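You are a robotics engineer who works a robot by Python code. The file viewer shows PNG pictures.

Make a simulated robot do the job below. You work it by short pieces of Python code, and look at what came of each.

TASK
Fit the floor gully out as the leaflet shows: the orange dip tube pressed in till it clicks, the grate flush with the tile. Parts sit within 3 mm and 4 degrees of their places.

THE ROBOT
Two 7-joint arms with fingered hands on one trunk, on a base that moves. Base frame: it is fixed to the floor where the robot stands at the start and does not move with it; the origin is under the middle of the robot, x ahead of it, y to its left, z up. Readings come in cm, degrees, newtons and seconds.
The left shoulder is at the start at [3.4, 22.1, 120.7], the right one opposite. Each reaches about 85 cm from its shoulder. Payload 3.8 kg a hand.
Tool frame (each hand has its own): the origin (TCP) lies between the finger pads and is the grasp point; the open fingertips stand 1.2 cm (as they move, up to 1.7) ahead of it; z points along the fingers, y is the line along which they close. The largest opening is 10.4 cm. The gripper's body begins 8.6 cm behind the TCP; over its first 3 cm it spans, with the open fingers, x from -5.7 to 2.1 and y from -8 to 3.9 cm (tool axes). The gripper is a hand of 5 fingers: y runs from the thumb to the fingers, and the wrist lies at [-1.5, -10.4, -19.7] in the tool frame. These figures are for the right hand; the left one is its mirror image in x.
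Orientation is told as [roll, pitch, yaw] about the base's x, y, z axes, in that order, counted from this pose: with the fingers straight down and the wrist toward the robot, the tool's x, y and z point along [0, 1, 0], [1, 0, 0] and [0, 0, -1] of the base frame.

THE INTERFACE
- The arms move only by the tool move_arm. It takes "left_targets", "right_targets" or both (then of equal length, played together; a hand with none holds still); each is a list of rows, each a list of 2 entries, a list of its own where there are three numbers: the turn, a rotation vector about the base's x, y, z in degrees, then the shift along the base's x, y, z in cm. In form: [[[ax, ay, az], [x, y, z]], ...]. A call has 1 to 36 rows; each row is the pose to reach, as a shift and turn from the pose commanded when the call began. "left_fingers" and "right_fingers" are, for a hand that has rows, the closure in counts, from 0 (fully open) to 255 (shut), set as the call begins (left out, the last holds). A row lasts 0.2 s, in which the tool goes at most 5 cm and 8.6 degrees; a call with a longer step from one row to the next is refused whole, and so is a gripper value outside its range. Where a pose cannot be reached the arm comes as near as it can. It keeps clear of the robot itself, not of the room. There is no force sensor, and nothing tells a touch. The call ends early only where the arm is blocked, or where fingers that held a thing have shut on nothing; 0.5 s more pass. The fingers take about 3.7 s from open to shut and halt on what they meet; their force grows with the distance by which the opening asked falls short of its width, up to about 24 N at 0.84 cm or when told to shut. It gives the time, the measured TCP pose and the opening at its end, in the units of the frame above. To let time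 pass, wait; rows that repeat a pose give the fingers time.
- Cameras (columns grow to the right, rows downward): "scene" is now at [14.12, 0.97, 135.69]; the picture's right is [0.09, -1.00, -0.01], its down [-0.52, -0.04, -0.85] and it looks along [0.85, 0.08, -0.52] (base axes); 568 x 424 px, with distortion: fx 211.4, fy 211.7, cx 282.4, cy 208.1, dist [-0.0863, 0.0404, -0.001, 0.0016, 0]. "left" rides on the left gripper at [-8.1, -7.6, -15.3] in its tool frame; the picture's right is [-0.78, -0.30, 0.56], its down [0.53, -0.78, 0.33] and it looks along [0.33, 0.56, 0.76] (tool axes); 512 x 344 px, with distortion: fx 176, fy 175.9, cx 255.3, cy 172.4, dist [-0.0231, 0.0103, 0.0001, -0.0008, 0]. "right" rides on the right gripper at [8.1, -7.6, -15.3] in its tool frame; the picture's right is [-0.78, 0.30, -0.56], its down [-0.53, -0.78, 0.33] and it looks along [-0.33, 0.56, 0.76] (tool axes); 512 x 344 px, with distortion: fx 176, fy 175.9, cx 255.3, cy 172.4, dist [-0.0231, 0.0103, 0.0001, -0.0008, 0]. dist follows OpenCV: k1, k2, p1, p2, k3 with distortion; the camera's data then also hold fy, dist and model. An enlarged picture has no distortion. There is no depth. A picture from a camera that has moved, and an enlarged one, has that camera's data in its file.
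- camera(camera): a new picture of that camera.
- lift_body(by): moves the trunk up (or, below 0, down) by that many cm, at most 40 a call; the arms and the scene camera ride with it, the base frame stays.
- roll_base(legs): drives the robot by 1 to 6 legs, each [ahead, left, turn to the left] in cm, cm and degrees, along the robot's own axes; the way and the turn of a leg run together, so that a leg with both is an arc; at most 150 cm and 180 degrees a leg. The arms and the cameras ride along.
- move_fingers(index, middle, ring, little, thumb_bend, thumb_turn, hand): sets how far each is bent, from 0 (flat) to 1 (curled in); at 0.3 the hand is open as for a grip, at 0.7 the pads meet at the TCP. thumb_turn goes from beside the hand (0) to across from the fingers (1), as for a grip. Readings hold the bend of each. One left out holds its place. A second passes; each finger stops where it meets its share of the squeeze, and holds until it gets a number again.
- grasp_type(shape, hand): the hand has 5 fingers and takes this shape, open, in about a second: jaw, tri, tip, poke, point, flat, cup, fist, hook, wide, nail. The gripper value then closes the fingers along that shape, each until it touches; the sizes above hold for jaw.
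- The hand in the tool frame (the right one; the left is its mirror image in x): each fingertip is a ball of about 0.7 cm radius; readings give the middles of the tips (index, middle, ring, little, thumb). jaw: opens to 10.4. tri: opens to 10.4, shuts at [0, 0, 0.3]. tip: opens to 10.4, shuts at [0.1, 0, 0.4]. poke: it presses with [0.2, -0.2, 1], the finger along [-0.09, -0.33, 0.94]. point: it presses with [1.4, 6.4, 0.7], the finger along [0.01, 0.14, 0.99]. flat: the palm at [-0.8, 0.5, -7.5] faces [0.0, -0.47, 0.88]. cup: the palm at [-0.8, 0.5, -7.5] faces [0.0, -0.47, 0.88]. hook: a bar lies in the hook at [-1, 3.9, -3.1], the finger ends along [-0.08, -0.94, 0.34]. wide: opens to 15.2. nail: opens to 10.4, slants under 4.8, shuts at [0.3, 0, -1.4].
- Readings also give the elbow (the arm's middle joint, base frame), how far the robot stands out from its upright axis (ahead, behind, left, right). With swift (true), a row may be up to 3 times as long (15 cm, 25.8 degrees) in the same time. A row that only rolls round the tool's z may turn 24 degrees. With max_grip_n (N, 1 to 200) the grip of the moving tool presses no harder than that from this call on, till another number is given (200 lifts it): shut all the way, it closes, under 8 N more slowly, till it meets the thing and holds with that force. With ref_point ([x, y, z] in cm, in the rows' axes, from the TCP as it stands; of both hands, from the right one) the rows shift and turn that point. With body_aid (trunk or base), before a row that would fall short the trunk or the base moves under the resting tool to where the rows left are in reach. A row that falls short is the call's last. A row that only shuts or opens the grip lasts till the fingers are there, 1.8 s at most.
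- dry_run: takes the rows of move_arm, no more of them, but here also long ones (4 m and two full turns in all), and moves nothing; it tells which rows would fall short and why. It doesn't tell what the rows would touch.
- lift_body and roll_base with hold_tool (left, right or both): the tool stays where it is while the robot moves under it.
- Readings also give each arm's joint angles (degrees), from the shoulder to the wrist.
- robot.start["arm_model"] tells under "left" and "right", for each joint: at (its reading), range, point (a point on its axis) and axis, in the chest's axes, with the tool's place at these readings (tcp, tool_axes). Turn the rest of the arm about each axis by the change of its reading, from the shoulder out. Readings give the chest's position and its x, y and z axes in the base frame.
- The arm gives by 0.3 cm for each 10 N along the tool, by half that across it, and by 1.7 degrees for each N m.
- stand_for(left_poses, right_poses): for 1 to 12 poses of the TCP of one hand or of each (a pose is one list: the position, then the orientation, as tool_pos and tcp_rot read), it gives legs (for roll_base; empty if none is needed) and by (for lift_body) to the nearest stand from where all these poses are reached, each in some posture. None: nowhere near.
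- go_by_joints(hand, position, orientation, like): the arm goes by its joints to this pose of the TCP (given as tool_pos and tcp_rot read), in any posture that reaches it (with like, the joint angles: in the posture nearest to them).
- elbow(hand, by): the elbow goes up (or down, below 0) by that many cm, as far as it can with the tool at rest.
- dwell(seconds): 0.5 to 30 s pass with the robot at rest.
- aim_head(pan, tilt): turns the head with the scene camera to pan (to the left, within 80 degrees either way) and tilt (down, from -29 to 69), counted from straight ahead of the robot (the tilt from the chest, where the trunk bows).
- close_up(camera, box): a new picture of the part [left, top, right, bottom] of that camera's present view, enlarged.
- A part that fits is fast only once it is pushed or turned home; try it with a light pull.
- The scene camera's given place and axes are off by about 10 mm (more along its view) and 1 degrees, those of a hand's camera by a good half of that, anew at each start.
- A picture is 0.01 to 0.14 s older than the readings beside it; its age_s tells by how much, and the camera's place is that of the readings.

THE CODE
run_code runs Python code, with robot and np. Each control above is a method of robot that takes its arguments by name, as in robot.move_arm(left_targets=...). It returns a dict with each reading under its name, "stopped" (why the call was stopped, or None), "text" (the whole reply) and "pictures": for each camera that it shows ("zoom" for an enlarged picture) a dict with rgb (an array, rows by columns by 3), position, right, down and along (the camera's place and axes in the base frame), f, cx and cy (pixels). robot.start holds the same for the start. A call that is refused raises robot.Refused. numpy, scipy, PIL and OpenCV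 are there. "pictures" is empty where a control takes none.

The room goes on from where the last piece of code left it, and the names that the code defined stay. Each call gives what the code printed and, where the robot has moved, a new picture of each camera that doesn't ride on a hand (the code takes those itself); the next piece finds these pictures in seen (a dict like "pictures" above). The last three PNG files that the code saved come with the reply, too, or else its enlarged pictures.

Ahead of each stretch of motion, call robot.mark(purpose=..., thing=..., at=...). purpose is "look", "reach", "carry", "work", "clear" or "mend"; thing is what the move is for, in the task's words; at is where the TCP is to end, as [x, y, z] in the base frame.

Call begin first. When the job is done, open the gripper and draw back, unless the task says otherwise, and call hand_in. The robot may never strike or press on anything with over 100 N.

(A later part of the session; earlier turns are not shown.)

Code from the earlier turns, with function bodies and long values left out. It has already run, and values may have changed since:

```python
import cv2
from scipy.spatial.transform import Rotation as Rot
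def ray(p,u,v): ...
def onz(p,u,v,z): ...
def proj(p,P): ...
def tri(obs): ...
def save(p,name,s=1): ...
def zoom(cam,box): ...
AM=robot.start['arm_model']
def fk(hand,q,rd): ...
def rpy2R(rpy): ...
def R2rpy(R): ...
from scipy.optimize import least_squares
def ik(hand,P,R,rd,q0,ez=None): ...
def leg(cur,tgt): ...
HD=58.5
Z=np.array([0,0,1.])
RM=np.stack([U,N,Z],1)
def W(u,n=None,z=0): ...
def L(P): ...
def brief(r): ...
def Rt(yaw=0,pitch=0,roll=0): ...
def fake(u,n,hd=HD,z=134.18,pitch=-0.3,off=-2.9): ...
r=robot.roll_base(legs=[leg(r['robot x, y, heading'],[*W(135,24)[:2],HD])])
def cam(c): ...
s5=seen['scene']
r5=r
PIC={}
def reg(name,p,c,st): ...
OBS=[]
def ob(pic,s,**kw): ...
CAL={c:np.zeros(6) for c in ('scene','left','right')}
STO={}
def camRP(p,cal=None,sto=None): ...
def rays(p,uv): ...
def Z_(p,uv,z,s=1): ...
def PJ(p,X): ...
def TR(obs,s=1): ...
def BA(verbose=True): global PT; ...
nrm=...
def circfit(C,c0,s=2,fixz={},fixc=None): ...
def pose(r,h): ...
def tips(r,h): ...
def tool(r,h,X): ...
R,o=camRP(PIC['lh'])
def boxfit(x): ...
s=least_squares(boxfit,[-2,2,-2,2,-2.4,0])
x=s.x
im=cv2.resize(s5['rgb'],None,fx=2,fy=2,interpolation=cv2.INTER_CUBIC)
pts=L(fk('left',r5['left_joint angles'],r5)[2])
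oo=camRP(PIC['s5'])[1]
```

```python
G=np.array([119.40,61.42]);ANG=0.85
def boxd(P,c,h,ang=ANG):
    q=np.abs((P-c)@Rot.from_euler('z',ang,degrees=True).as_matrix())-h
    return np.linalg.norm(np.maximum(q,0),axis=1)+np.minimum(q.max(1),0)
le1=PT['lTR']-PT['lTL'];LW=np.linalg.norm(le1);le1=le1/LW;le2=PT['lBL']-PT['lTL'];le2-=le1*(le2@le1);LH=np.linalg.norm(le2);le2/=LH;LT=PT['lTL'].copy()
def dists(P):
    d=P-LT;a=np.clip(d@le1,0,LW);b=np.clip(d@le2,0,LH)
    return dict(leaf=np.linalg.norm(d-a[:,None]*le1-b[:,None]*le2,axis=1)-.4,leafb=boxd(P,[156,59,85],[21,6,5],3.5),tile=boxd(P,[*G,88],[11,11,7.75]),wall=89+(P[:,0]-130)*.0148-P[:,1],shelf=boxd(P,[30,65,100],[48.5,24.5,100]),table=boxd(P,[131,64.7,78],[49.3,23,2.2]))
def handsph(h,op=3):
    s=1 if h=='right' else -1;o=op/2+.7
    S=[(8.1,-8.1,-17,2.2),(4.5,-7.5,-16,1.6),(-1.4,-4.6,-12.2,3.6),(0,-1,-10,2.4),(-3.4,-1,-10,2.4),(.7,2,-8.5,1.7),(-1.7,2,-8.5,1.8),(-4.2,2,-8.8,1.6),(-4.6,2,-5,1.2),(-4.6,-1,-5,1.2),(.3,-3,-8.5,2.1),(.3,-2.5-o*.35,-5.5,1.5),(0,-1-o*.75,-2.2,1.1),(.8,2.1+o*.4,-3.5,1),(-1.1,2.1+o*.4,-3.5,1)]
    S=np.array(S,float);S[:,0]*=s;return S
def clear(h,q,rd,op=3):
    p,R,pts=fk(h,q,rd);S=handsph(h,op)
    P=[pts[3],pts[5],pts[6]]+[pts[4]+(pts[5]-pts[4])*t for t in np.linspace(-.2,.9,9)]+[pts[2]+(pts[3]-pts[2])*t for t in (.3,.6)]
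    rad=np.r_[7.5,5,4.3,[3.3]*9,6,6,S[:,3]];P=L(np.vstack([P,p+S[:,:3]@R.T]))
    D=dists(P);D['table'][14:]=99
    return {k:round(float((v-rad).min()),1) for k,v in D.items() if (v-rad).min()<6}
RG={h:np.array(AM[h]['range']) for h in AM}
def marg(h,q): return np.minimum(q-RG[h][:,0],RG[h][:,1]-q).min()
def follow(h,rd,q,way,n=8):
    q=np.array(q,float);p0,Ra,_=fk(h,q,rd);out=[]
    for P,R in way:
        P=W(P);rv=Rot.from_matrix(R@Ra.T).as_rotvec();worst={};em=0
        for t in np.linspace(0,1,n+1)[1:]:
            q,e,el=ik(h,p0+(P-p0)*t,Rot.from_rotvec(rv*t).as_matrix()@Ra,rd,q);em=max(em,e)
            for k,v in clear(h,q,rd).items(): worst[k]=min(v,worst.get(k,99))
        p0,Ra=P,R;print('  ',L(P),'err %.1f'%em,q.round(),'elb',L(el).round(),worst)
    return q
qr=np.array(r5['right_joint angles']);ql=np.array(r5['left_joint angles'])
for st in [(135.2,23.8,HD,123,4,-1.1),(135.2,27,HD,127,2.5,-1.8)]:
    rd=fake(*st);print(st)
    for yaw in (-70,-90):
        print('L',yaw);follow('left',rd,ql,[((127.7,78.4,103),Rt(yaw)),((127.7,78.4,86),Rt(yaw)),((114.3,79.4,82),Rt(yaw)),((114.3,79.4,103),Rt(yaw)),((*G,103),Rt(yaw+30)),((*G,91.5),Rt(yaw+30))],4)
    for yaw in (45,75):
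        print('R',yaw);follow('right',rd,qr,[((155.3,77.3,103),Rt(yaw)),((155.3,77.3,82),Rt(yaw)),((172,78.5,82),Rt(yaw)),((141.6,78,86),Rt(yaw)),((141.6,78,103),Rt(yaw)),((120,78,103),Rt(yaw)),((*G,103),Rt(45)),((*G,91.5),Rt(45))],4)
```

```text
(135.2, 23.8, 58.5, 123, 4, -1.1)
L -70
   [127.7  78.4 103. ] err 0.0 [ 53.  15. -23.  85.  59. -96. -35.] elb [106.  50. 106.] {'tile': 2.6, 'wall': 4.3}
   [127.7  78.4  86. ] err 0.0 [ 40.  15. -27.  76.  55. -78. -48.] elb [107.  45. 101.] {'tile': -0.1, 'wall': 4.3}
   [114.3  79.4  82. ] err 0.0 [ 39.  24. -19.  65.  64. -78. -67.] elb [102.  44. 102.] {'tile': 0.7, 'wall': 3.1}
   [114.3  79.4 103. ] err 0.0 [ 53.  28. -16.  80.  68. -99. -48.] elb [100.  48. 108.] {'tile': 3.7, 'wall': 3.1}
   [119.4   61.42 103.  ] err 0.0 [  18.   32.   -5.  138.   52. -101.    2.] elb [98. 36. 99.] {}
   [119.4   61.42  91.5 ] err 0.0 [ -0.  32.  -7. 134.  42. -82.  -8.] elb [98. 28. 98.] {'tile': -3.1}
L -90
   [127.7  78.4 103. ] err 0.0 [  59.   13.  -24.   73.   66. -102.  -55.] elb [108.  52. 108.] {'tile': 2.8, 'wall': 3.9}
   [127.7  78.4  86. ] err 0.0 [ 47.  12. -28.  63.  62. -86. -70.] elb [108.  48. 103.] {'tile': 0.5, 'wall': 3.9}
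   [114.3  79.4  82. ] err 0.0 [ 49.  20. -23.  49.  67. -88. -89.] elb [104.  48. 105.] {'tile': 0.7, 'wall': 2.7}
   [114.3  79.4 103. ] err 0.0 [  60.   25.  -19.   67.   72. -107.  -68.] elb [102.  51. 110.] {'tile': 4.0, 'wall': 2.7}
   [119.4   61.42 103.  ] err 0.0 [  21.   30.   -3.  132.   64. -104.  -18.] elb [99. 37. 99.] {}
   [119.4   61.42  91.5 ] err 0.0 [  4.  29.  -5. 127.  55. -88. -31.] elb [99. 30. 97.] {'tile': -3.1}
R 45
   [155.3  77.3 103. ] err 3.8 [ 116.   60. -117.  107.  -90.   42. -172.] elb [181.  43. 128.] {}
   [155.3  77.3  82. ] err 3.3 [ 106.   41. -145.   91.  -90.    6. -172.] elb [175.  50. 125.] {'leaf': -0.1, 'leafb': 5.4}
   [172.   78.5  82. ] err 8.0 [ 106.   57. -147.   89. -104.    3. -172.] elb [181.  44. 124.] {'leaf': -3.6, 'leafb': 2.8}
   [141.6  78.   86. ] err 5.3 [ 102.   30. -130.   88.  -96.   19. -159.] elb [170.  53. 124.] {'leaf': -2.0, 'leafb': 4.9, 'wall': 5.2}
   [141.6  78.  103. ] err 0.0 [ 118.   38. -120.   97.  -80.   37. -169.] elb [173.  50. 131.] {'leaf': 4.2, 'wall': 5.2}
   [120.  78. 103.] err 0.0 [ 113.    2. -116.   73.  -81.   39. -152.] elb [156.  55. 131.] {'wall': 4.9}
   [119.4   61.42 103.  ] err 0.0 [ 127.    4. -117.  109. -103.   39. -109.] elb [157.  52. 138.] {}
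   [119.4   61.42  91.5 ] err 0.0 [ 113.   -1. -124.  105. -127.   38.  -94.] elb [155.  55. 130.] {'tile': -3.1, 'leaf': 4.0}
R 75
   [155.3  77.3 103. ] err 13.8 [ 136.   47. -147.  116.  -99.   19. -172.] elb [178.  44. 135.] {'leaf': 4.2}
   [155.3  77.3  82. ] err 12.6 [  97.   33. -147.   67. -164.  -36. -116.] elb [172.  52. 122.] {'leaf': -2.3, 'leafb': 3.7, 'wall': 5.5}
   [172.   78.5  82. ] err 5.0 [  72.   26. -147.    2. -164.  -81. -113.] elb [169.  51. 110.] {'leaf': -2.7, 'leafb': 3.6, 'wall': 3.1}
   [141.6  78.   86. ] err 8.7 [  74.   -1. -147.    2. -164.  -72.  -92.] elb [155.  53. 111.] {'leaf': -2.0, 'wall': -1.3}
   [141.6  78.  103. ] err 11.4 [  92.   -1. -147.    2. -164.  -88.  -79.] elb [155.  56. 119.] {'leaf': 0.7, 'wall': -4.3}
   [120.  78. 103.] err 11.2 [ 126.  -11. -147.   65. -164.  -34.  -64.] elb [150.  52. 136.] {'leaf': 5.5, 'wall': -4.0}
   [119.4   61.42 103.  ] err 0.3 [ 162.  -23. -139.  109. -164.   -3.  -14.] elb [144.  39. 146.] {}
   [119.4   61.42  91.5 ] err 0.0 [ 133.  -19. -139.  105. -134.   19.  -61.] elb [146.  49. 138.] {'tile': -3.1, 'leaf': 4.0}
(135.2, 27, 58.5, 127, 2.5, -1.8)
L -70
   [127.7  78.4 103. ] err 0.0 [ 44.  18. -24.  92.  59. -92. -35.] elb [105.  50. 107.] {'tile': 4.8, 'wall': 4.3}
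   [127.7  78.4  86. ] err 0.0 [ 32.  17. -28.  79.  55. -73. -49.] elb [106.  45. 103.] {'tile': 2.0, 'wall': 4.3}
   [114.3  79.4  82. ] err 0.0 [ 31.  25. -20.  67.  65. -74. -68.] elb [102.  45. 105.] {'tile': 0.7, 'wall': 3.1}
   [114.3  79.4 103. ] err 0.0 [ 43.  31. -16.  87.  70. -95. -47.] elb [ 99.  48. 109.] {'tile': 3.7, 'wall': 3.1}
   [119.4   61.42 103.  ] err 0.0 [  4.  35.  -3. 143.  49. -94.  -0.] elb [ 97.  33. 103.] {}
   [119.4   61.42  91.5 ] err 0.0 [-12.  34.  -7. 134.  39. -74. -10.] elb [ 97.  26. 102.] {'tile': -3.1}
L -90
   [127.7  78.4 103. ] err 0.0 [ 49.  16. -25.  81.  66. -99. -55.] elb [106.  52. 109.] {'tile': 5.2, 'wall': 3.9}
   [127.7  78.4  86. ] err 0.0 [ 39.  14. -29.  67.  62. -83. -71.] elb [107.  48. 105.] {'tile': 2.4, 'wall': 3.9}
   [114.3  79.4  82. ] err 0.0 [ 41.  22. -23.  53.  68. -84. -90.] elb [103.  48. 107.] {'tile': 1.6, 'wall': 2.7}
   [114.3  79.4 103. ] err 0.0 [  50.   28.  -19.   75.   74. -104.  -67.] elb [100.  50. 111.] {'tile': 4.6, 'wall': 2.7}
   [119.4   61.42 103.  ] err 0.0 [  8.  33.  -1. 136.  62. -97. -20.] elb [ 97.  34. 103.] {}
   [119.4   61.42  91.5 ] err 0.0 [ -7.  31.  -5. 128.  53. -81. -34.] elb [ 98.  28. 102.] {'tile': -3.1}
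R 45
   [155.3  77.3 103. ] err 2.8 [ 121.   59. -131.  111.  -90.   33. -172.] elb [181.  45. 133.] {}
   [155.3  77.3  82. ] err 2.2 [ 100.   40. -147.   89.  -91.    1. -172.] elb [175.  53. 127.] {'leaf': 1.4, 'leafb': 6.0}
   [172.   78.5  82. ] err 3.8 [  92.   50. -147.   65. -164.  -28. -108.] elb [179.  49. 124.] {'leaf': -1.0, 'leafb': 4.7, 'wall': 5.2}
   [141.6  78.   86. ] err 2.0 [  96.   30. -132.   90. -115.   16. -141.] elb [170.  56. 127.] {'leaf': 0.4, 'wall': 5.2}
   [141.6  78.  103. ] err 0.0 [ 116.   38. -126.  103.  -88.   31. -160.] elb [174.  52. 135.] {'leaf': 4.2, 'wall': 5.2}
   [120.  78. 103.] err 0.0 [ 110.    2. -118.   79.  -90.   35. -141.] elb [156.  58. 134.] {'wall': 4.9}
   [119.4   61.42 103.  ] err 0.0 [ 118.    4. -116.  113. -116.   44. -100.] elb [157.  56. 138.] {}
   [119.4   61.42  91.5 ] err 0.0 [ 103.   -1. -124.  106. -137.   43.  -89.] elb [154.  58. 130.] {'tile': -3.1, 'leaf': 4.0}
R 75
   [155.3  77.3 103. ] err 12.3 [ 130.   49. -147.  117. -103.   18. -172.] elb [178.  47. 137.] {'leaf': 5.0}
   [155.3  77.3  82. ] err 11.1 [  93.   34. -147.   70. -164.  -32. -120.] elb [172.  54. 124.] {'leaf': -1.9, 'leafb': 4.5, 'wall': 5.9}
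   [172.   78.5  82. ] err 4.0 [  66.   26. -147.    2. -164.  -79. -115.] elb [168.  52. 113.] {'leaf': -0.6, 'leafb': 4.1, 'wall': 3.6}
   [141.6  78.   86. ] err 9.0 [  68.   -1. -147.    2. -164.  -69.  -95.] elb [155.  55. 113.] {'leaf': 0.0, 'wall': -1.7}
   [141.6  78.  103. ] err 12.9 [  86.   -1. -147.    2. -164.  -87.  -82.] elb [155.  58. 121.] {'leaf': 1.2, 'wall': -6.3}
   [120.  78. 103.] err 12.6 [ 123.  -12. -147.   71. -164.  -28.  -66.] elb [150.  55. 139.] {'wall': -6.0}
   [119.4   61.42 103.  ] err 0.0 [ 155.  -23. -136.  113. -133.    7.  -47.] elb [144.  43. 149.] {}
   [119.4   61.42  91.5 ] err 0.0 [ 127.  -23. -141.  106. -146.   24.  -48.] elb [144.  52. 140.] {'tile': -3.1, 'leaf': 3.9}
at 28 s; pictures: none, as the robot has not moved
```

```python
from scipy.ndimage import gaussian_filter1d
CMD={}
def sync(h): CMD[h]=(np.array(r[h+'_tool_pos'],float),rpy2R(r[h+'_tcp_rot']))
def mkrows(h,way,v=4.0,w=7.0,n=None,rnd=2.0):
    p0,Ra=CMD[h];K=[np.zeros(6)]
    for P,R in way: K.append(np.r_[np.degrees(Rot.from_matrix(R@Ra.T).as_rotvec()),W(P)-p0])
    K=np.array(K);d=np.diff(K,axis=0)
    T=np.r_[0,np.cumsum(np.maximum(np.maximum(np.linalg.norm(d[:,:3],axis=1)/w,np.linalg.norm(d[:,3:],axis=1)/v),1e-3))]
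    tt=np.linspace(0,T[-1],400);C=np.stack([np.interp(tt,T,K[:,i]) for i in range(6)],1)
    if len(way)>1 and rnd:
        E=np.vstack([2*C[0]-C[:0:-1],C,2*C[-1]-C[-2::-1]]);C=gaussian_filter1d(E,min(90,rnd/v/T[-1]*400),axis=0)[399:799]
    if n is None: n=int(np.ceil(T[-1]+1.3)) if T[-1]>1 else 2
    sp=np.minimum(1,np.minimum(np.arange(1,n+1)*.55,np.arange(n,0,-1)*.4));s=np.cumsum(sp)/sp.sum()*T[-1]
    X=np.stack([np.interp(s,tt,C[:,i]) for i in range(6)],1);X[-1]=K[-1]
    return [[x[:3].round(3).tolist(),x[3:].round(3).tolist()] for x in X]
def cnt(op): return int(round(np.clip(255*(1-op/10.4),0,255)))
def go(h,way,f=None,v=4.0,w=7.0,n=None,rnd=2.0,other=None,dry=False,**kw):
    global r
    rows=mkrows(h,way,v,w,n,rnd);a={h+'_targets':rows};ways={h:way}
    if other:
        h2='left' if h=='right' else 'right';n2=max(len(rows),len(mkrows(h2,other[0])));a={h+'_targets':mkrows(h,way,v,w,n2,rnd),h2+'_targets':mkrows(h2,other[0],n=n2)};ways[h2]=other[0]
        if other[1] is not None and not dry: a[h2+'_fingers']=other[1]
    if dry: print(robot.dry_run(**a)['text']);return
    if f is not None: a[h+'_fingers']=f
    r=robot.move_arm(**a,**kw)
    for hh,wy in ways.items():
        CMD[hh]=(W(wy[-1][0]),wy[-1][1])
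        if r['stopped'] or 'out of reach' in r['text']: sync(hh)
        st(hh)
    ex=[l for l in r['text'].split('\n') if l.split(':')[0] not in robot.start]
    if ex: print(ex)
def st(h):
    e=np.array(r[h+'_tcp_rot'])-[0,0,HD]
    print('t',r['clock'],h,L(r[h+'_tool_pos']),e,'open',r[h+'_opening'],'q',r[h+'_joint angles'],'elb',L(r[h+'_elbow']).round(),'chest',L(r['chest position']),clear(h,r[h+'_joint angles'],r,r[h+'_opening']));print('   tips',r[h+'_fingertips'],r[h+'_bend'])
def mark(p,t,P): robot.mark(purpose=p,thing=t,at=[float(x) for x in W(P)])
CUP=np.array([127.72,78.40])
mark('reach','grey cup',[*CUP,86])
r=robot.lift_body(by=-8);brief(r)
r=robot.grasp_type(shape='tri',hand='left');st('left');sync('left');sync('right')
go('left',[((*CUP,101),Rt(-80)),((*CUP,86),Rt(-80))],dry=True)
go('left',[((*CUP,101),Rt(-80))],f=cnt(3.6))
```

```text
t 30.0 stopped None base [127.69, -50.35, 58.6] [135.18  23.79   0.  ] out [55.0, 39.3, 45.5, 55.4]
left [112.28  68.17 107.34] [0.1, -0.2, 59.0] open 10.35 q [25.1, 34.1, -8.7, 130.1, 30.8, -105.4, 28.3]
right [158.8   71.68 112.24] [0.0, -0.1, 58.9] open 10.36 q [63.2, 65.2, -46.6, 121.8, -120.0, 85.6, -132.3]
t 30.9 left [112.2   68.33 107.44] [ 0.1 -0.1  0.5] open 10.19 q [25.0, 34.1, -8.7, 130.1, 30.8, -105.4, 28.3] elb [ 97.  38. 105.] chest [135.2   22.32 126.14] {}
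   tips [[-0.81, 5.82, 0.37], [0.89, 5.87, 0.43], [2.56, -0.75, -5.03], [3.58, -0.9, -5.59], [-0.06, -5.98, 0.21]] [0.31, 0.3, 0.92, 0.92, 0.3, 0.97]
every row is in reach
left fingertips at the last pose, as now bent (base frame): [[155.0, -2.8, 85.6], [155.7, -1.3, 85.5], [150.1, 2.7, 90.9], [150.3, 3.8, 91.5], [144.4, 2.2, 85.7]]
t 34.1 left [127.69  78.34 100.94] [  0.3   0.1 -80. ] open 3.56 q [51.3, 17.1, -29.2, 77.5, 65.4, -90.8, -48.4] elb [106.  49. 109.] chest [135.2   22.32 126.14] {'wall': 4.7}
   tips [[-0.91, 2.54, 0.43], [0.78, 2.49, 0.42], [2.48, -0.76, -5.5], [3.57, -0.84, -6.26], [-0.11, -2.62, 0.32]] [0.56, 0.56, 0.95, 0.96, 0.56, 1.0]
["left joints allow a turn about the tool's z of: [60.0, -140.0]"]
at 34 s; pictures: scene
```

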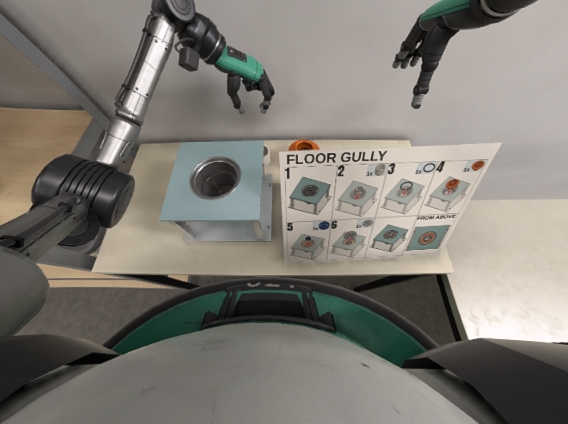

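```python
r6=r
def zat(name,c,X,half,stn,full=None):
    p=dict(cam(c),cam=c,st=stn);PIC['full_'+stn]=p
    uv=PJ(p,X);H,Wd=p['rgb'].shape[:2];lo=uv.min(0)-half;hi=uv.max(0)+half
    return reg(name,zoom(c,[max(0,lo[0]),max(0,lo[1]),min(Wd-1,hi[0]),min(H-1,hi[1])]),c,stn)
reg('l6',cam('left'),'left','l6');save(PIC['l6'],'a.png',2.4)
save(zat('l6c','left',[[*CUP,85],[141.6,78,86],[155,77,81]],35,'l6'),'b.png',2)
save(zat('s6h','scene',tips(r,'left'),25,'s6'),'c.png',2)
follow('left',r,r['left_joint angles'],[((*CUP,86),Rt(-80))]);
```

```text
[127.72  78.4   86.  ] err 0.0 [ 43.  14. -32.  63.  63. -76. -63.] elb [107.  47. 106.] {'tile': 3.0, 'wall': 4.5}
at 34 s; pictures: a.png, b.png, c.png
```

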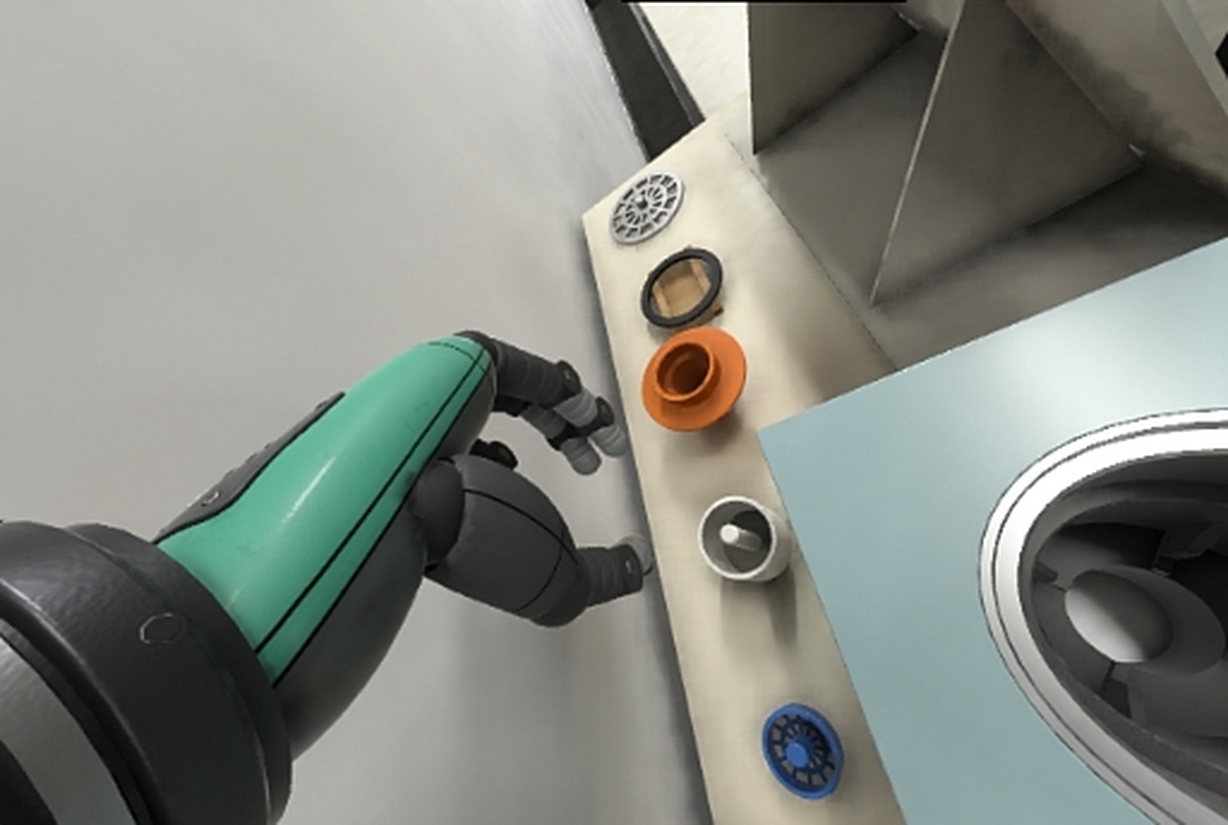

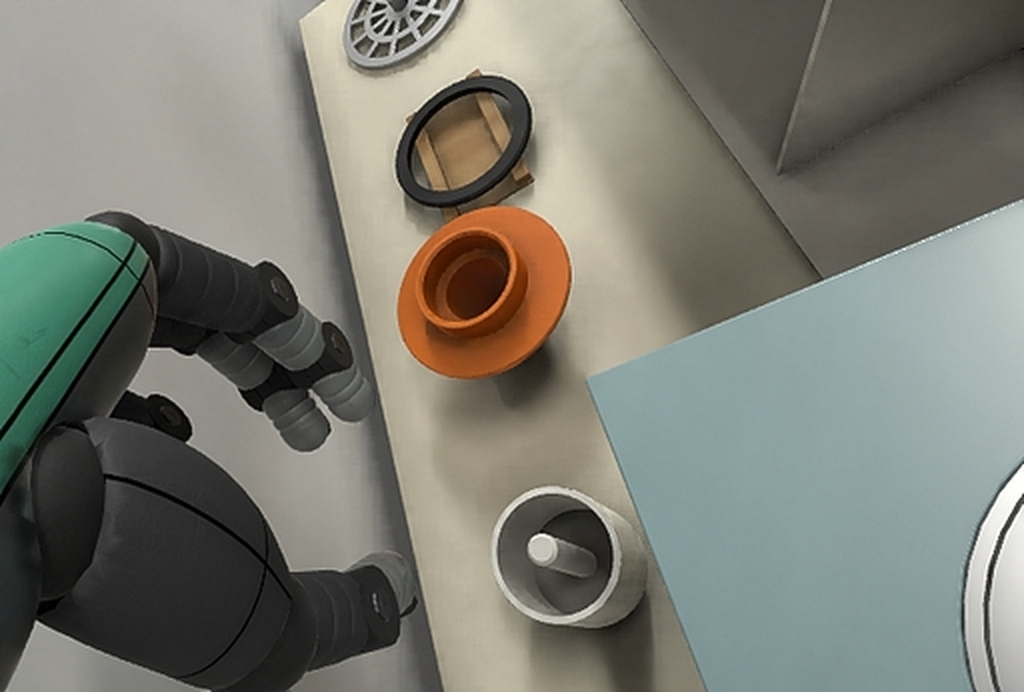

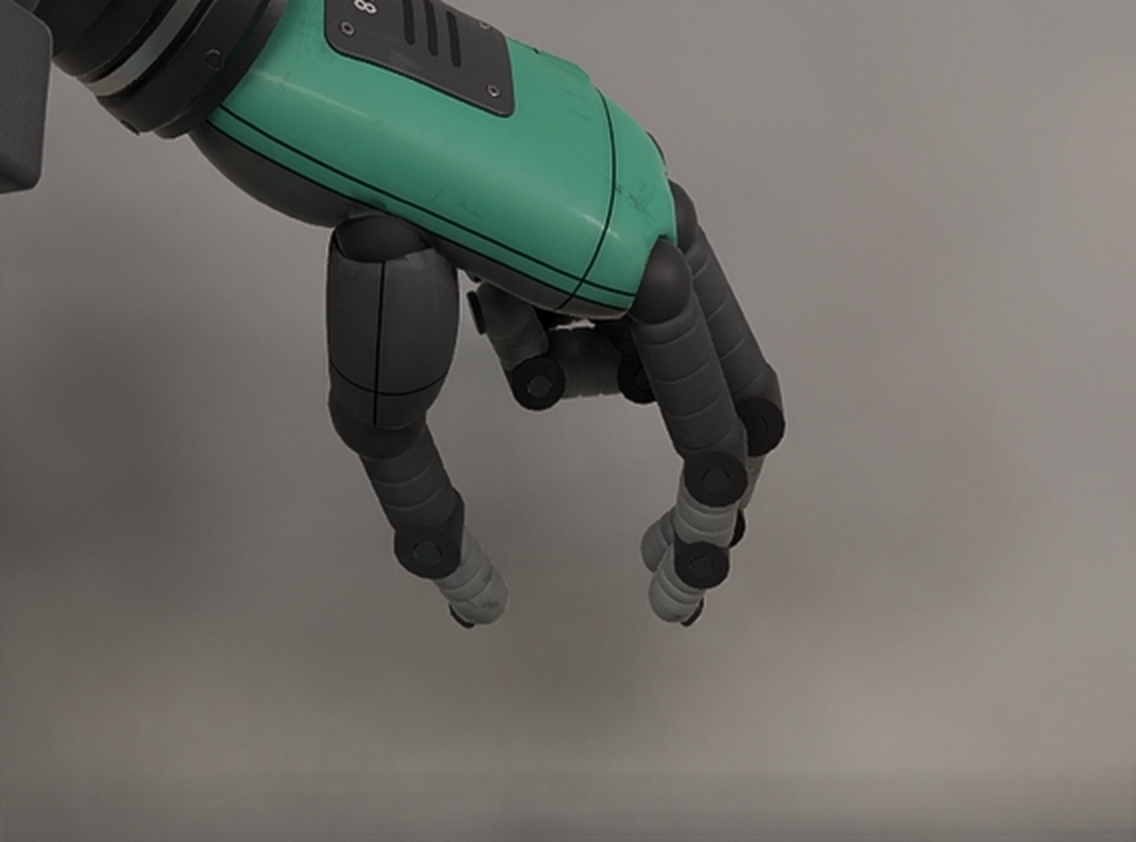

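```python
ob('l6c',2,tBR=(587,379),cupS=(542,550),tabBR=(299,22),restFL=(534,181))
FIX=[]
def fx(pic,rr,h,**kw):
    T=tips(rr,h)
    for k,(u,v) in kw.items(): FIX.append((pic,T['imrlt'.index(k)],(u+.5)/2-.5,(v+.5)/2-.5))
fx('sh',r5,'left',i=(885,533),m=(839,536),r=(787,523),t=(780,783));fx('lh',r5,'left',i=(661,160),m=(619,191),r=(570,213))
fx('shr',r5,'right',i=(168,517),m=(223,517),r=(286,503),t=(302,766));fx('rh',r5,'right',i=(339,148),m=(381,182),r=(431,205))
fx('l6c',r6,'left',i=(351,398),m=(305,426));fx('s6h',r6,'left',i=(676,597),m=(665,549),t=(481,596))
def BA(verbose=True):
    global PT
    names=sorted({k for _,k,_,_ in OBS});names=[k for k in names if len({PIC[p]['st'] for p,kk,_,_ in OBS if kk==k})>1]
    O=[o for o in OBS if o[1] in names];D=np.array([nrm(PIC[p],[u,v])[0] for p,k,u,v in O]);DF=np.array([nrm(PIC[p],[u,v])[0] for p,k,u,v in FIX])
    sts=sorted({PIC[o[0]]['st'] for o in O+FIX});pics=sorted({o[0] for o in O+FIX})
    X0=np.array([TR([(PIC[p],u,v) for p,kk,u,v in O if kk==k])[0] for k in names])
    sg=np.array([np.hypot(0.7/PIC[o[0]]['f']*d[2],0.0005) for o,d in zip(O,D)])
    def un(x):
        return {c:x[6*i:6*i+6] for i,c in enumerate(CAL)},{s:x[18+6*i:24+6*i] for i,s in enumerate(sts)},dict(zip(names,x[18+6*len(sts):].reshape(-1,3)))
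    def f(x,parts=False):
        cal,sto,P=un(x);C={p:camRP(PIC[p],cal,sto) for p in pics}
        V=np.array([(P[k]-C[p][1])@C[p][0] for p,k,_,_ in O]);e=(V/np.linalg.norm(V,axis=1,keepdims=True)-D)/sg[:,None]
        V=np.array([(k-C[p][1])@C[p][0] for p,k,_,_ in FIX]);ef=(V-DF*np.linalg.norm(V,axis=1,keepdims=True))/.15
        if parts: return e,ef*.15
        E=[e.ravel(),ef.ravel(),cal['scene']/[.8,.8,1.2,.7,.7,.7],cal['left']/[.4,.4,.7,.4,.4,.4],cal['right']/[.4,.4,.7,.4,.4,.4]]
        for s in sts: E.append(sto[s]/(np.array([.05]*3+[.1]*3)*(3 if s=='s0' else 1)))
        E.append([(P[a][2]-P[b][2])/.02 for a,b in [('tFL','tFR'),('tFL','tBR'),('tFL','tBL'),('bFL','bFR'),('bFL','bBR'),('tabFR','tabBR'),('lTL','lTR'),('boltF','boltB'),('restBL','restBR'),('restFL','tabBR')]])
        return np.concatenate(E)
    s=least_squares(f,np.r_[np.concatenate(list(CAL.values())),np.zeros(6*len(sts)),X0.ravel()],loss='soft_l1',f_scale=2)
    cal,sto,PT=un(s.x);CAL.update(cal);STO.update(sto)
    sd=np.sqrt(np.diag(np.linalg.inv(s.jac.T@s.jac)));sc,_,sp=un(sd)
    e,ef=f(s.x,True);e=np.linalg.norm(e,axis=1);print('rms',np.sqrt((e**2).mean()),[(o[0],o[1],round(x,1)) for o,x in zip(O,e) if x>3],'tips',np.linalg.norm(ef,axis=1))
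    for c in CAL: print(c,CAL[c],sc[c])
    for k in ('cupS','tBR','tabBR','restBL'): print(k,PT[k],sp[k])
    print('G',np.mean([PT[k] for k in ('tFL','tFR','tBL','tBR')],0))
    if verbose: print(sto)
BA()
save(zat('l6b','left',[[114.3,79.4,81.5]],30,'l6'),'a.png',2)
save(zat('l6g','left',[[*G,88]],55,'l6'),'b.png',2)
save(zat('l6r','left',[[155.3,77.3,81.5],[172,78.5,81]],22,'l6'),'c.png',2)
```

```text
rms 0.7538872984185865 [] tips [0.15 0.07 0.04 0.07 0.13 0.07 0.08 0.16 0.05 0.07 0.08 0.06 0.14 0.
 0.08 0.09 0.05 0.08 0.09]
scene [ 1.21 -0.81 -0.09  0.19 -1.03 -0.11] [0.14 0.12 0.1  0.12 0.12 0.1 ]
left [ 0.08  0.05  0.38  0.41 -0.13  0.06] [0.08 0.09 0.12 0.15 0.13 0.11]
right [-0.37  0.08  0.9  -0.13 -0.14 -0.36] [0.11 0.1  0.11 0.15 0.14 0.12]
cupS [127.86  78.45  86.12] [0.06 0.09 0.16]
tBR [130.33  72.63  95.53] [0.05 0.08 0.09]
tabBR [180.12  88.33  79.98] [0.17 0.15 0.15]
restBL [150.01  80.02  80.95] [0.08 0.11 0.16]
G [119.52  61.52  95.53]
{'l3': array([-0.01,  0.  , -0.02, -0.01, -0.  ,  0.03]), 'l5': array([ 0.02,  0.  ,  0.01,  0.02,  0.04, -0.02]), 'l6': array([-0.01, -0.01,  0.01,  0.01, -0.05, -0.01]), 'r3': array([ 0.01, -0.01,  0.01,  0.02,  0.04,  0.04]), 'r5': array([-0.01,  0.01, -0.01, -0.03, -0.05, -0.06]), 's0': array([ 0.01,  0.05, -0.02, -0.02, -0.06,  0.05]), 's3': array([ 0.  ,  0.  ,  0.01, -0.03, -0.02, -0.01]), 's5': array([ 0.  , -0.01, -0.01,  0.01,  0.02,  0.  ]), 's6': array([-0.  , -0.  , -0.  ,  0.02, -0.01,  0.  ])}
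at 34 s; pictures: a.png, b.png, c.png
```

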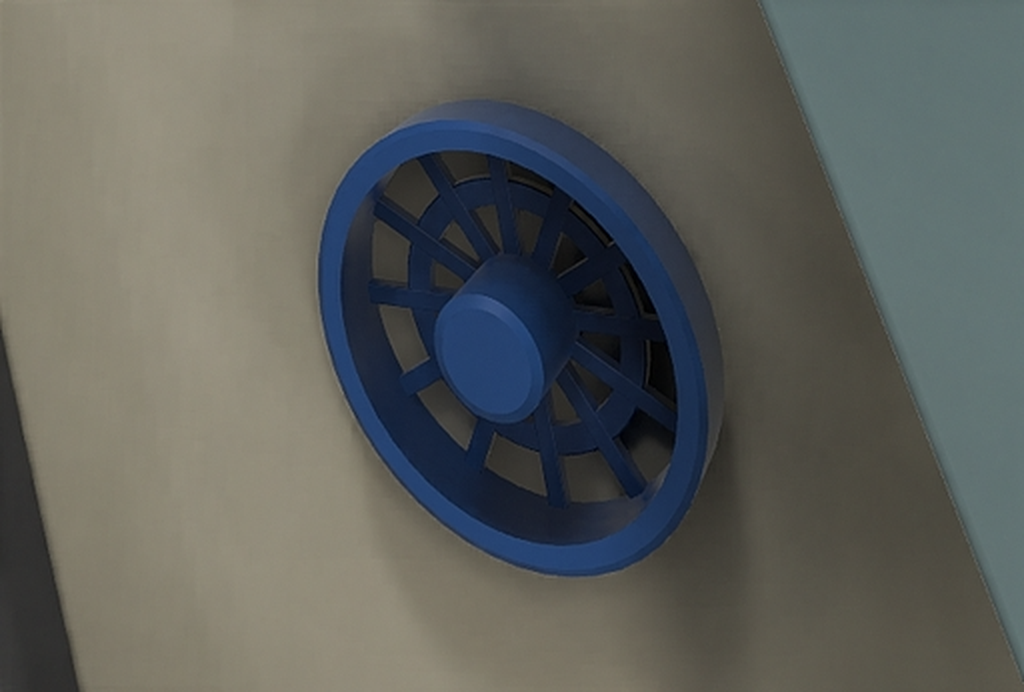

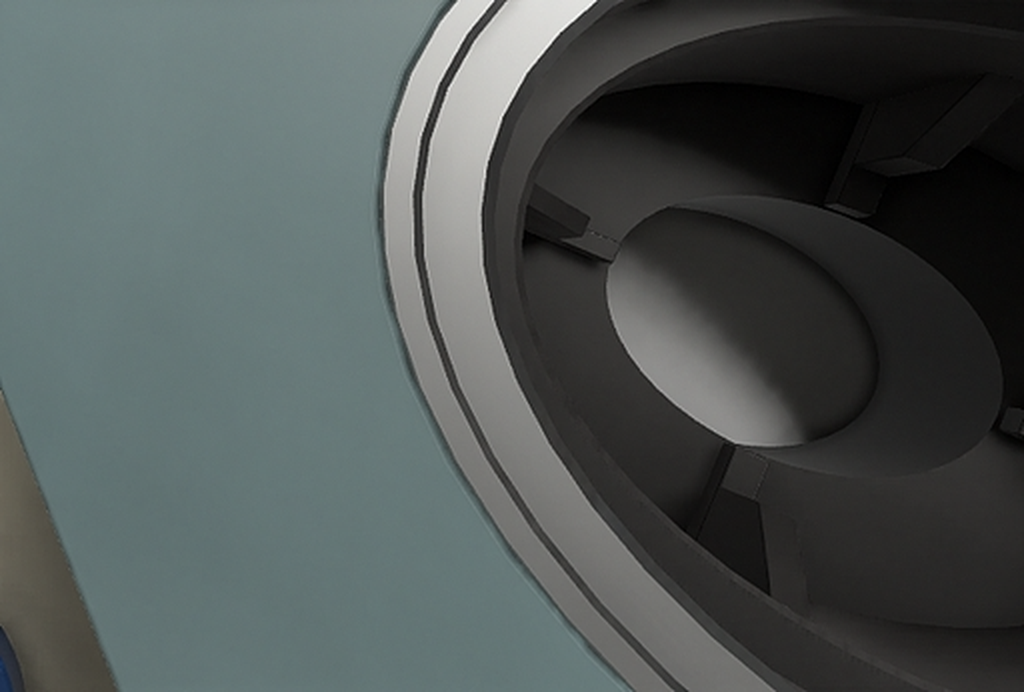

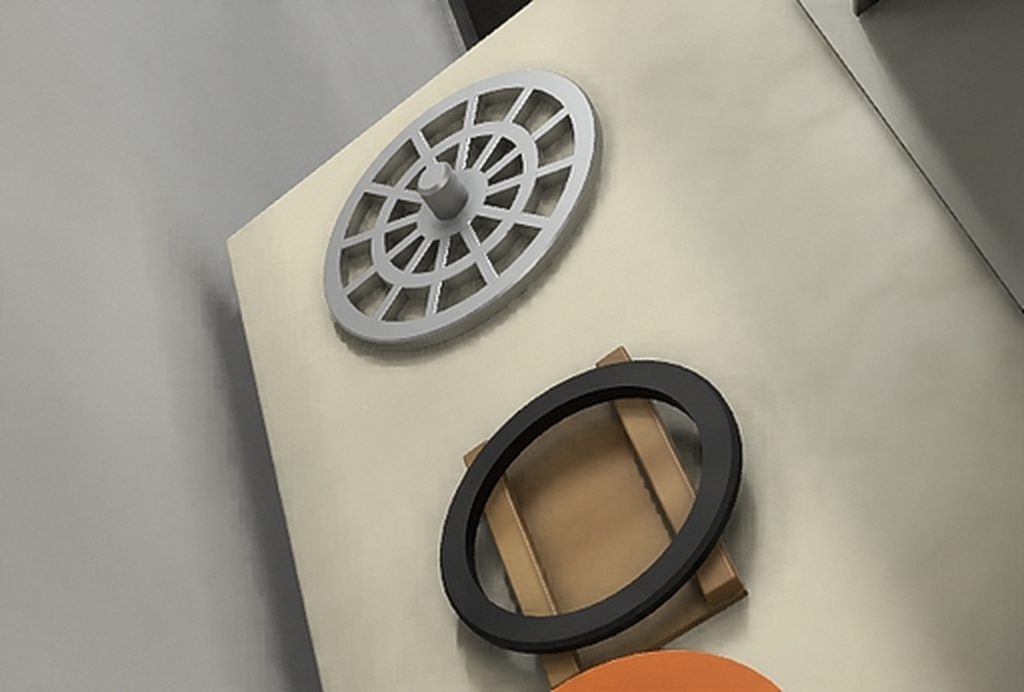

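```python
G=np.array([119.52,61.52]);CUP=PT['cupS'][:2].copy();LT=PT['lTL'].copy()
def at(P,R,off): return np.array(P,float)-RM.T@R@np.array(off,float)
Rc=Rt(-80);Pg=at([*CUP,85.9],Rc,[-.08,.1,0])
mark('reach','grey cup',Pg)
go('left',[(Pg,Rc)],f=cnt(2.5),v=3)
save(zat('l7','left',[[*CUP,85]],55,'l7'),'a.png',2)
save(zat('r7','right',[[*CUP,86]],35,'r7'),'b.png',2)
print(PJ(PIC['l7'],PT['cupS'])*2,PJ(PIC['l7'],tips(r,'left'))*2)
```

```text
t 35.9 left [127.77  78.44  85.71] [  0.1   0.1 -80. ] open 2.28 q [42.8, 14.2, -32.0, 63.3, 62.5, -75.8, -62.9] elb [107.  47. 106.] chest [135.21  22.33 126.15] {'tile': 2.9, 'wall': 4.5}
   tips [[-0.9, 1.87, 0.37], [0.88, 1.83, 0.39], [2.48, -0.76, -5.5], [3.67, -0.86, -6.24], [-0.11, -2.02, 0.27]] [0.6, 0.61, 0.95, 0.96, 0.61, 1.0]
["left joints allow a turn about the tool's z of: [30.0, -150.0]"]
[[479.69 337.04]] [[515.14 232.07]
 [439.16 284.34]
 [131.34 407.62]
 [ 24.39 448.12]
 [548.23 460.52]]
at 36 s; pictures: scene, a.png, b.png
```

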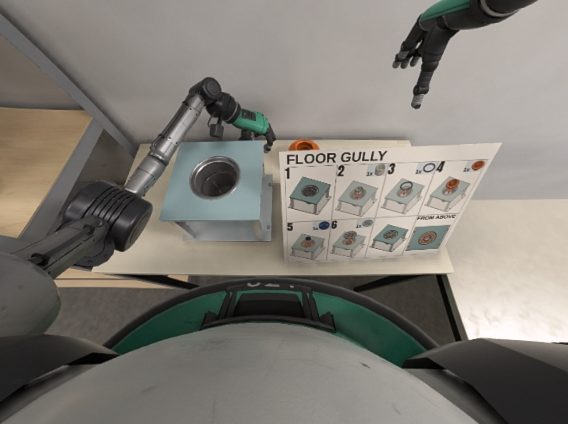

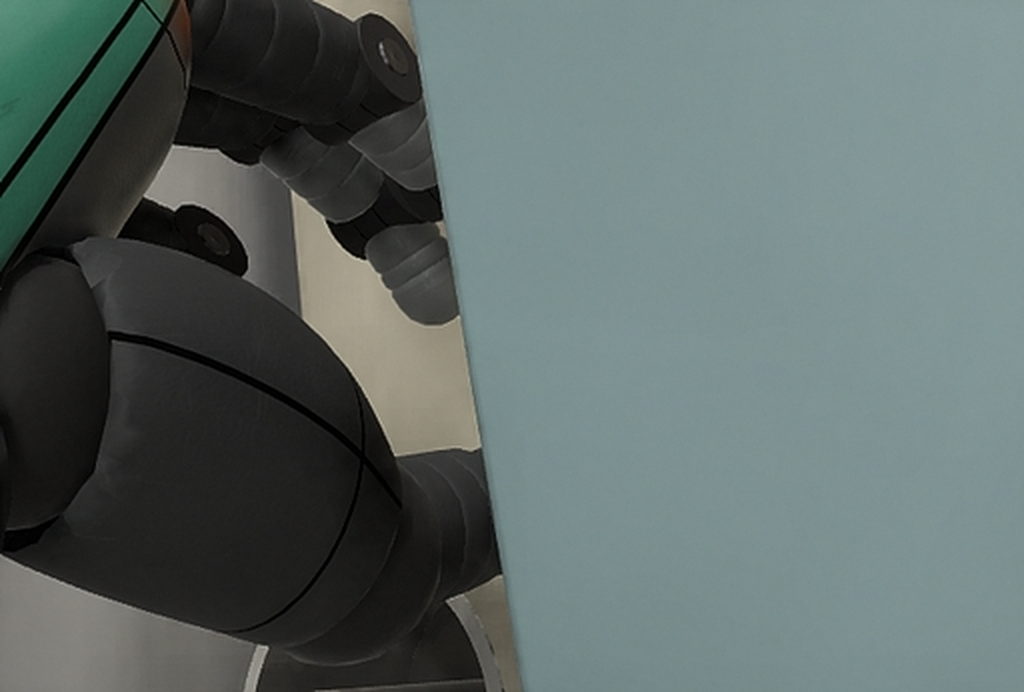

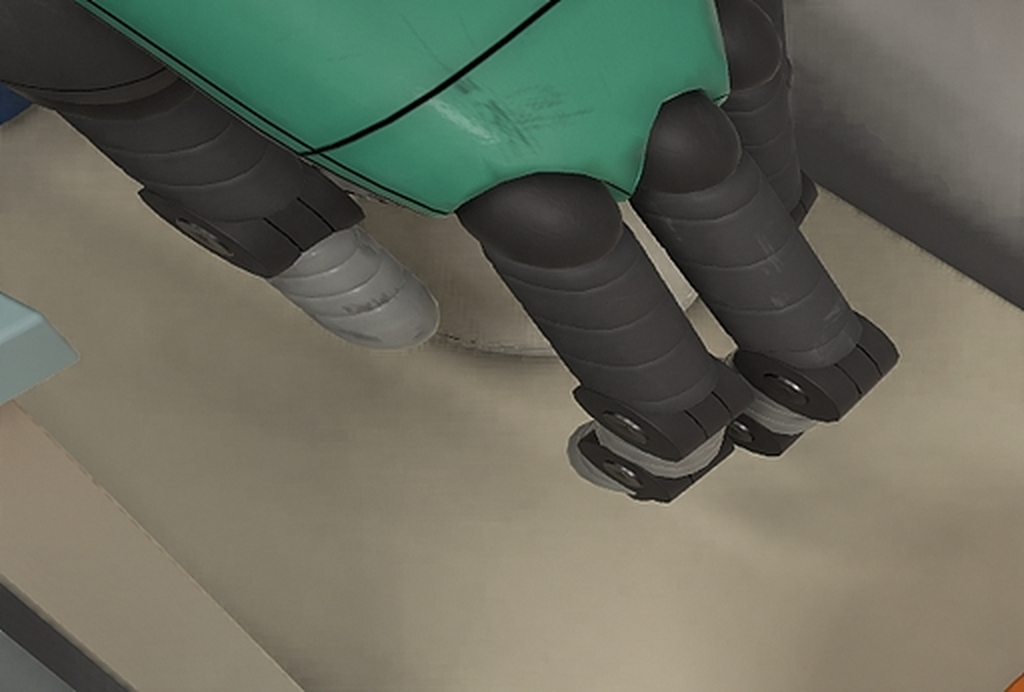

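```python
r7=r
save(PIC['full_l7'],'a.png',2.4);save(PIC['full_r7'],'b.png',2.4)
save(reg('l7b',zoom('left',[190,215,380,343]),'left','l7'),'c.png',2)
print(r['text'])
```

```text
clock: 35.9
left_tool_pos: [149.92, 0.12, 85.71]
left_tcp_rot: [0.1, 0.1, -21.5]
left_opening: 2.28
left_shape: tri
left_bend: [0.6, 0.61, 0.95, 0.96, 0.61, 1.0]
left_fingertips: [[-0.9, 1.87, 0.37], [0.88, 1.83, 0.39], [2.48, -0.76, -5.5], [3.67, -0.86, -6.24], [-0.11, -2.02, 0.27]]
left_joint angles: [42.8, 14.2, -32.0, 63.3, 62.5, -75.8, -62.9]
left_elbow: [115.86, -16.05, 105.51]
right_tool_pos: [172.77, -21.91, 112.2]
right_tcp_rot: [0.0, 0.0, 58.9]
right_opening: 10.36
right_shape: jaw
right_bend: [0.3, 0.3, 0.3, 0.3, 0.3, 0.97]
right_fingertips: [[0.55, 5.76, 0.21], [-1.08, 5.9, 0.43], [-2.82, 5.87, -0.02], [-4.29, 5.66, -1.91], [0.0, -5.91, 0.24]]
right_joint angles: [63.0, 65.3, -46.7, 121.9, -120.1, 85.5, -132.2]
right_elbow: [176.76, -61.56, 120.94]
left joints allow a turn about the tool's z of: [30.0, -150.0]
trunk travel left (down, up): [-33.2, 12.5]
robot x, y, heading: [127.69, -50.35, 58.6]
stands out: [60.9, 39.3, 35.2, 55.4]
chest position: [126.95, -51.61, 126.15]
chest axes: [[0.5168, 0.855, -0.0425], [-0.8558, 0.5173, 0.0001], [0.0221, 0.0364, 0.9991]]
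head pan, tilt: [0.0, 61.9]
at 36 s; pictures: a.png, b.png, c.png
```

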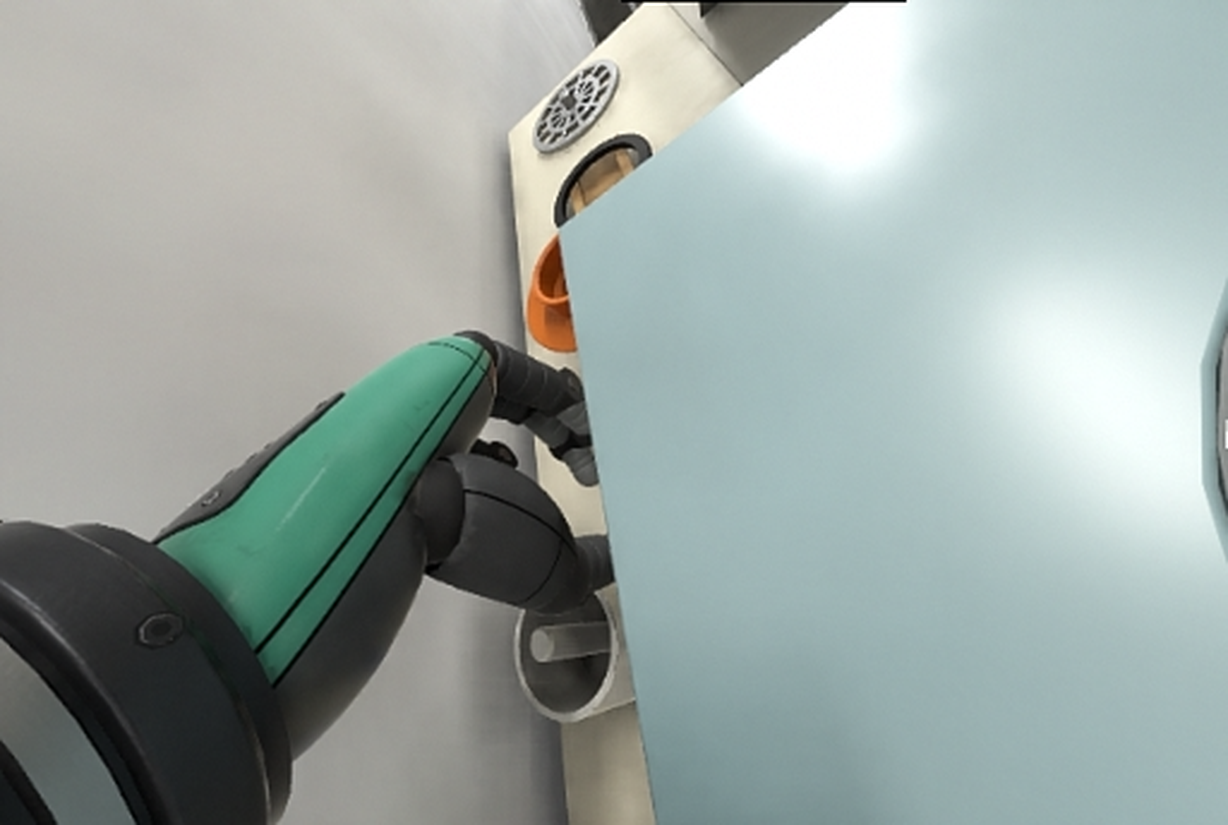

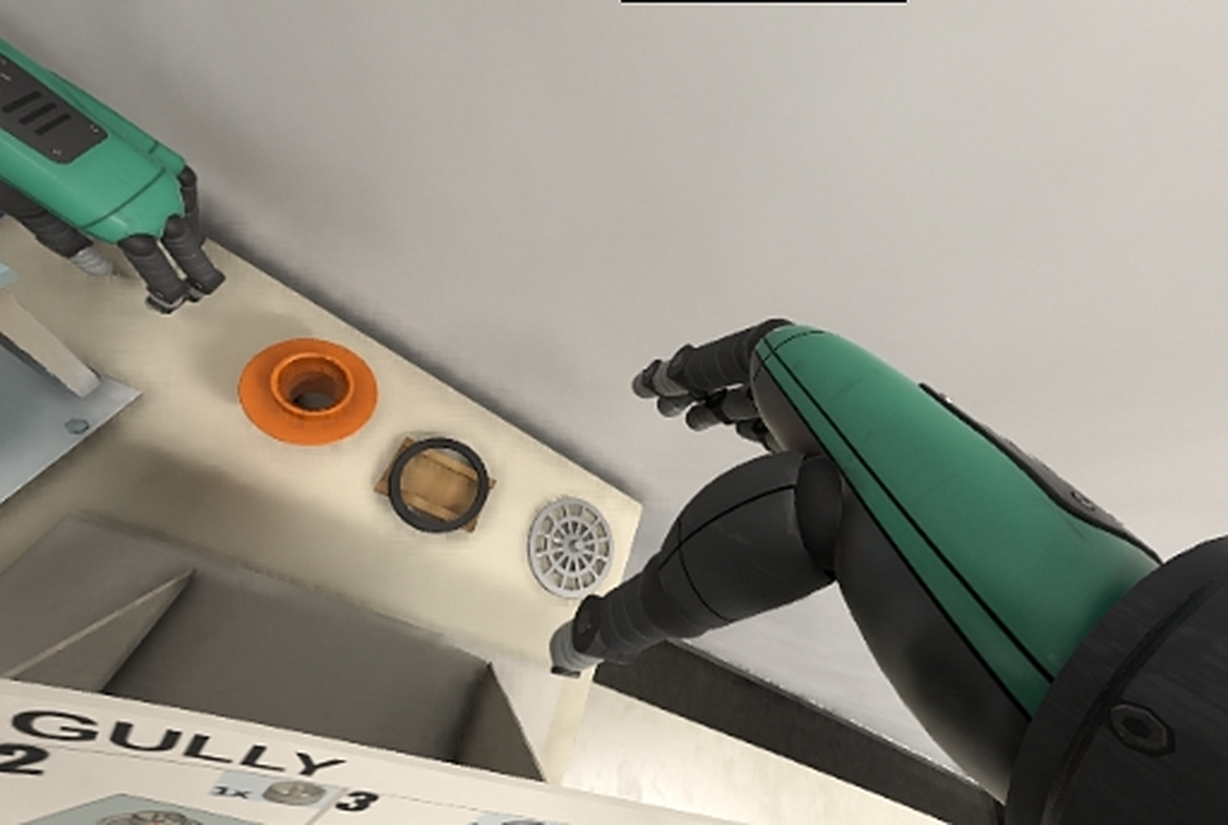

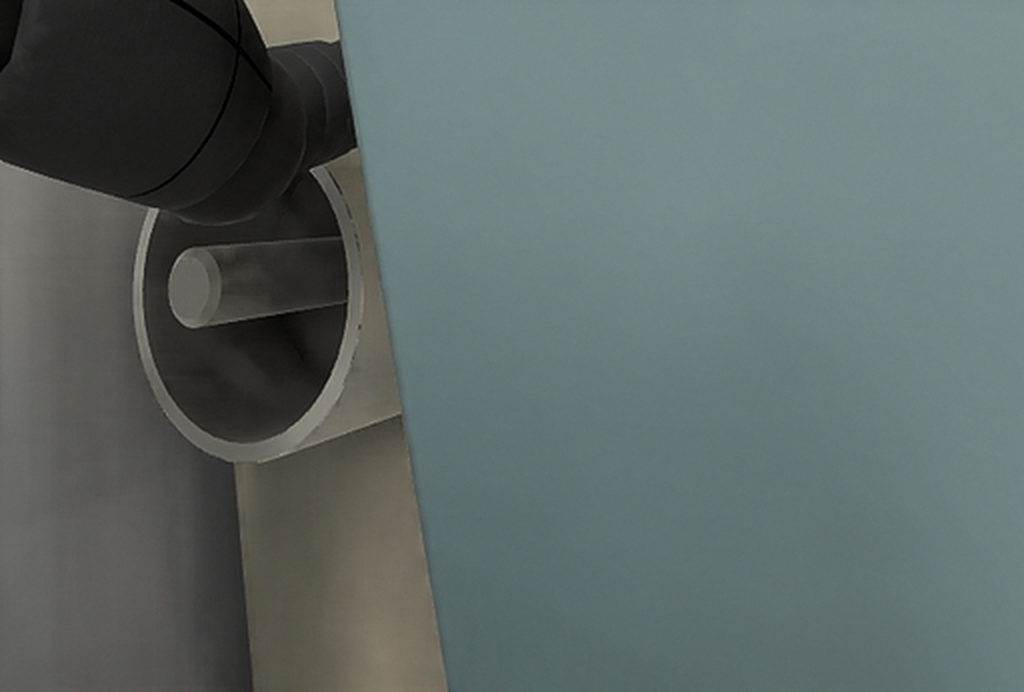

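```python
x=circfit(dict(rim=(84.7,[('l7b',[(133,290),(246,463),(363,290),(146,212)])]),rimin=(84.7,[('l7b',[(143,290),(247,443),(348,290),(312,171)])]),stem=(86,[('l7b',[(168,290),(220,288),(197,247),(194,328)])]),bot=(80.1,[('r7',[(530,357),(440,344)])])),[123,83],fixz={'rim'})
x0=circfit(dict(rim=(85,[('lc',[(757,87),(589,225),(915,215),(720,343)]),('rc',[(625,358),(457,468),(834,480),(660,594)]),('l6c',[(490,552),(552,486),(560,627),(620,560)])]),
 rimin=(85,[('lc',[(757,101),(606,225),(895,215),(730,329)]),('rc',[(630,370),(477,468),(814,480),(660,579)]),('l6c',[(497,552),(552,494),(612,560),(560,618)])]),
 bot=(80.2,[('rc',[(869,575),(710,674)]),('sg',[(967,185)]),('l6c',[(648,570)])]),
 stem=(86.2,[('lc',[(742,160),(703,192),(778,187),(738,220)]),('rc',[(635,420),(594,445),(682,450),(640,474)]),('l6c',[(527,549),(542,533),(543,567),(558,551)])])),[127.7,78.4])
xb=circfit(dict(rim=(82,[('lc',[(207,435),(108,527),(298,527),(198,620)]),('rc',[(20,43),(217,155),(65,236)]),('l6b',[(319,270),(575,577),(452,120),(709,420)])]),
 rimin=(82,[('l6b',[(341,275),(455,150),(679,410),(565,546)]),('rc',[(191,152),(65,221),(20,54)])]),
 bot=(80.2,[('lc',[(316,545)]),('rc',[(244,190),(95,273)]),('l6b',[(475,99),(723,390)])]),
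 stem=(83,[('lc',[(193,491),(166,518),(221,517),(192,545)]),('rc',[(15,86),(67,115),(25,141)]),('l6b',[(435,337),(473,294),(545,380),(507,423)])])),[115,78.4])
print(tips(r,'left'))
print(PJ(PIC['r7'],tips(r,'left'))*2)
```

```text
centre [122.69  82.83] rms 0.01 {'rim': 'z 84.70 d 5.83', 'rimin': 'z 84.70 d 5.21', 'stem': 'z 85.99 d 1.31', 'bot': 'z 80.56 d 6.77'}
centre [127.84  78.45] rms 0.033 {'rim': 'z 84.70 d 5.83', 'rimin': 'z 84.73 d 5.17', 'bot': 'z 80.22 d 5.92', 'stem': 'z 85.96 d 1.34'}
centre [114.55  79.43] rms 0.035 {'rim': 'z 81.44 d 4.73', 'rimin': 'z 81.50 d 4.10', 'bot': 'z 80.02 d 4.72', 'stem': 'z 82.27 d 1.32'}
[[129.76  77.87  85.34]
 [129.41  79.62  85.32]
 [126.6   80.74  91.22]
 [126.29  81.89  91.96]
 [125.79  77.98  85.44]]
[[610.88 455.04]
 [673.92 387.03]
 [452.44  33.21]
 [483.28 -47.09]
 [363.17 307.78]]
at 36 s; pictures: none, as the robot has not moved
```

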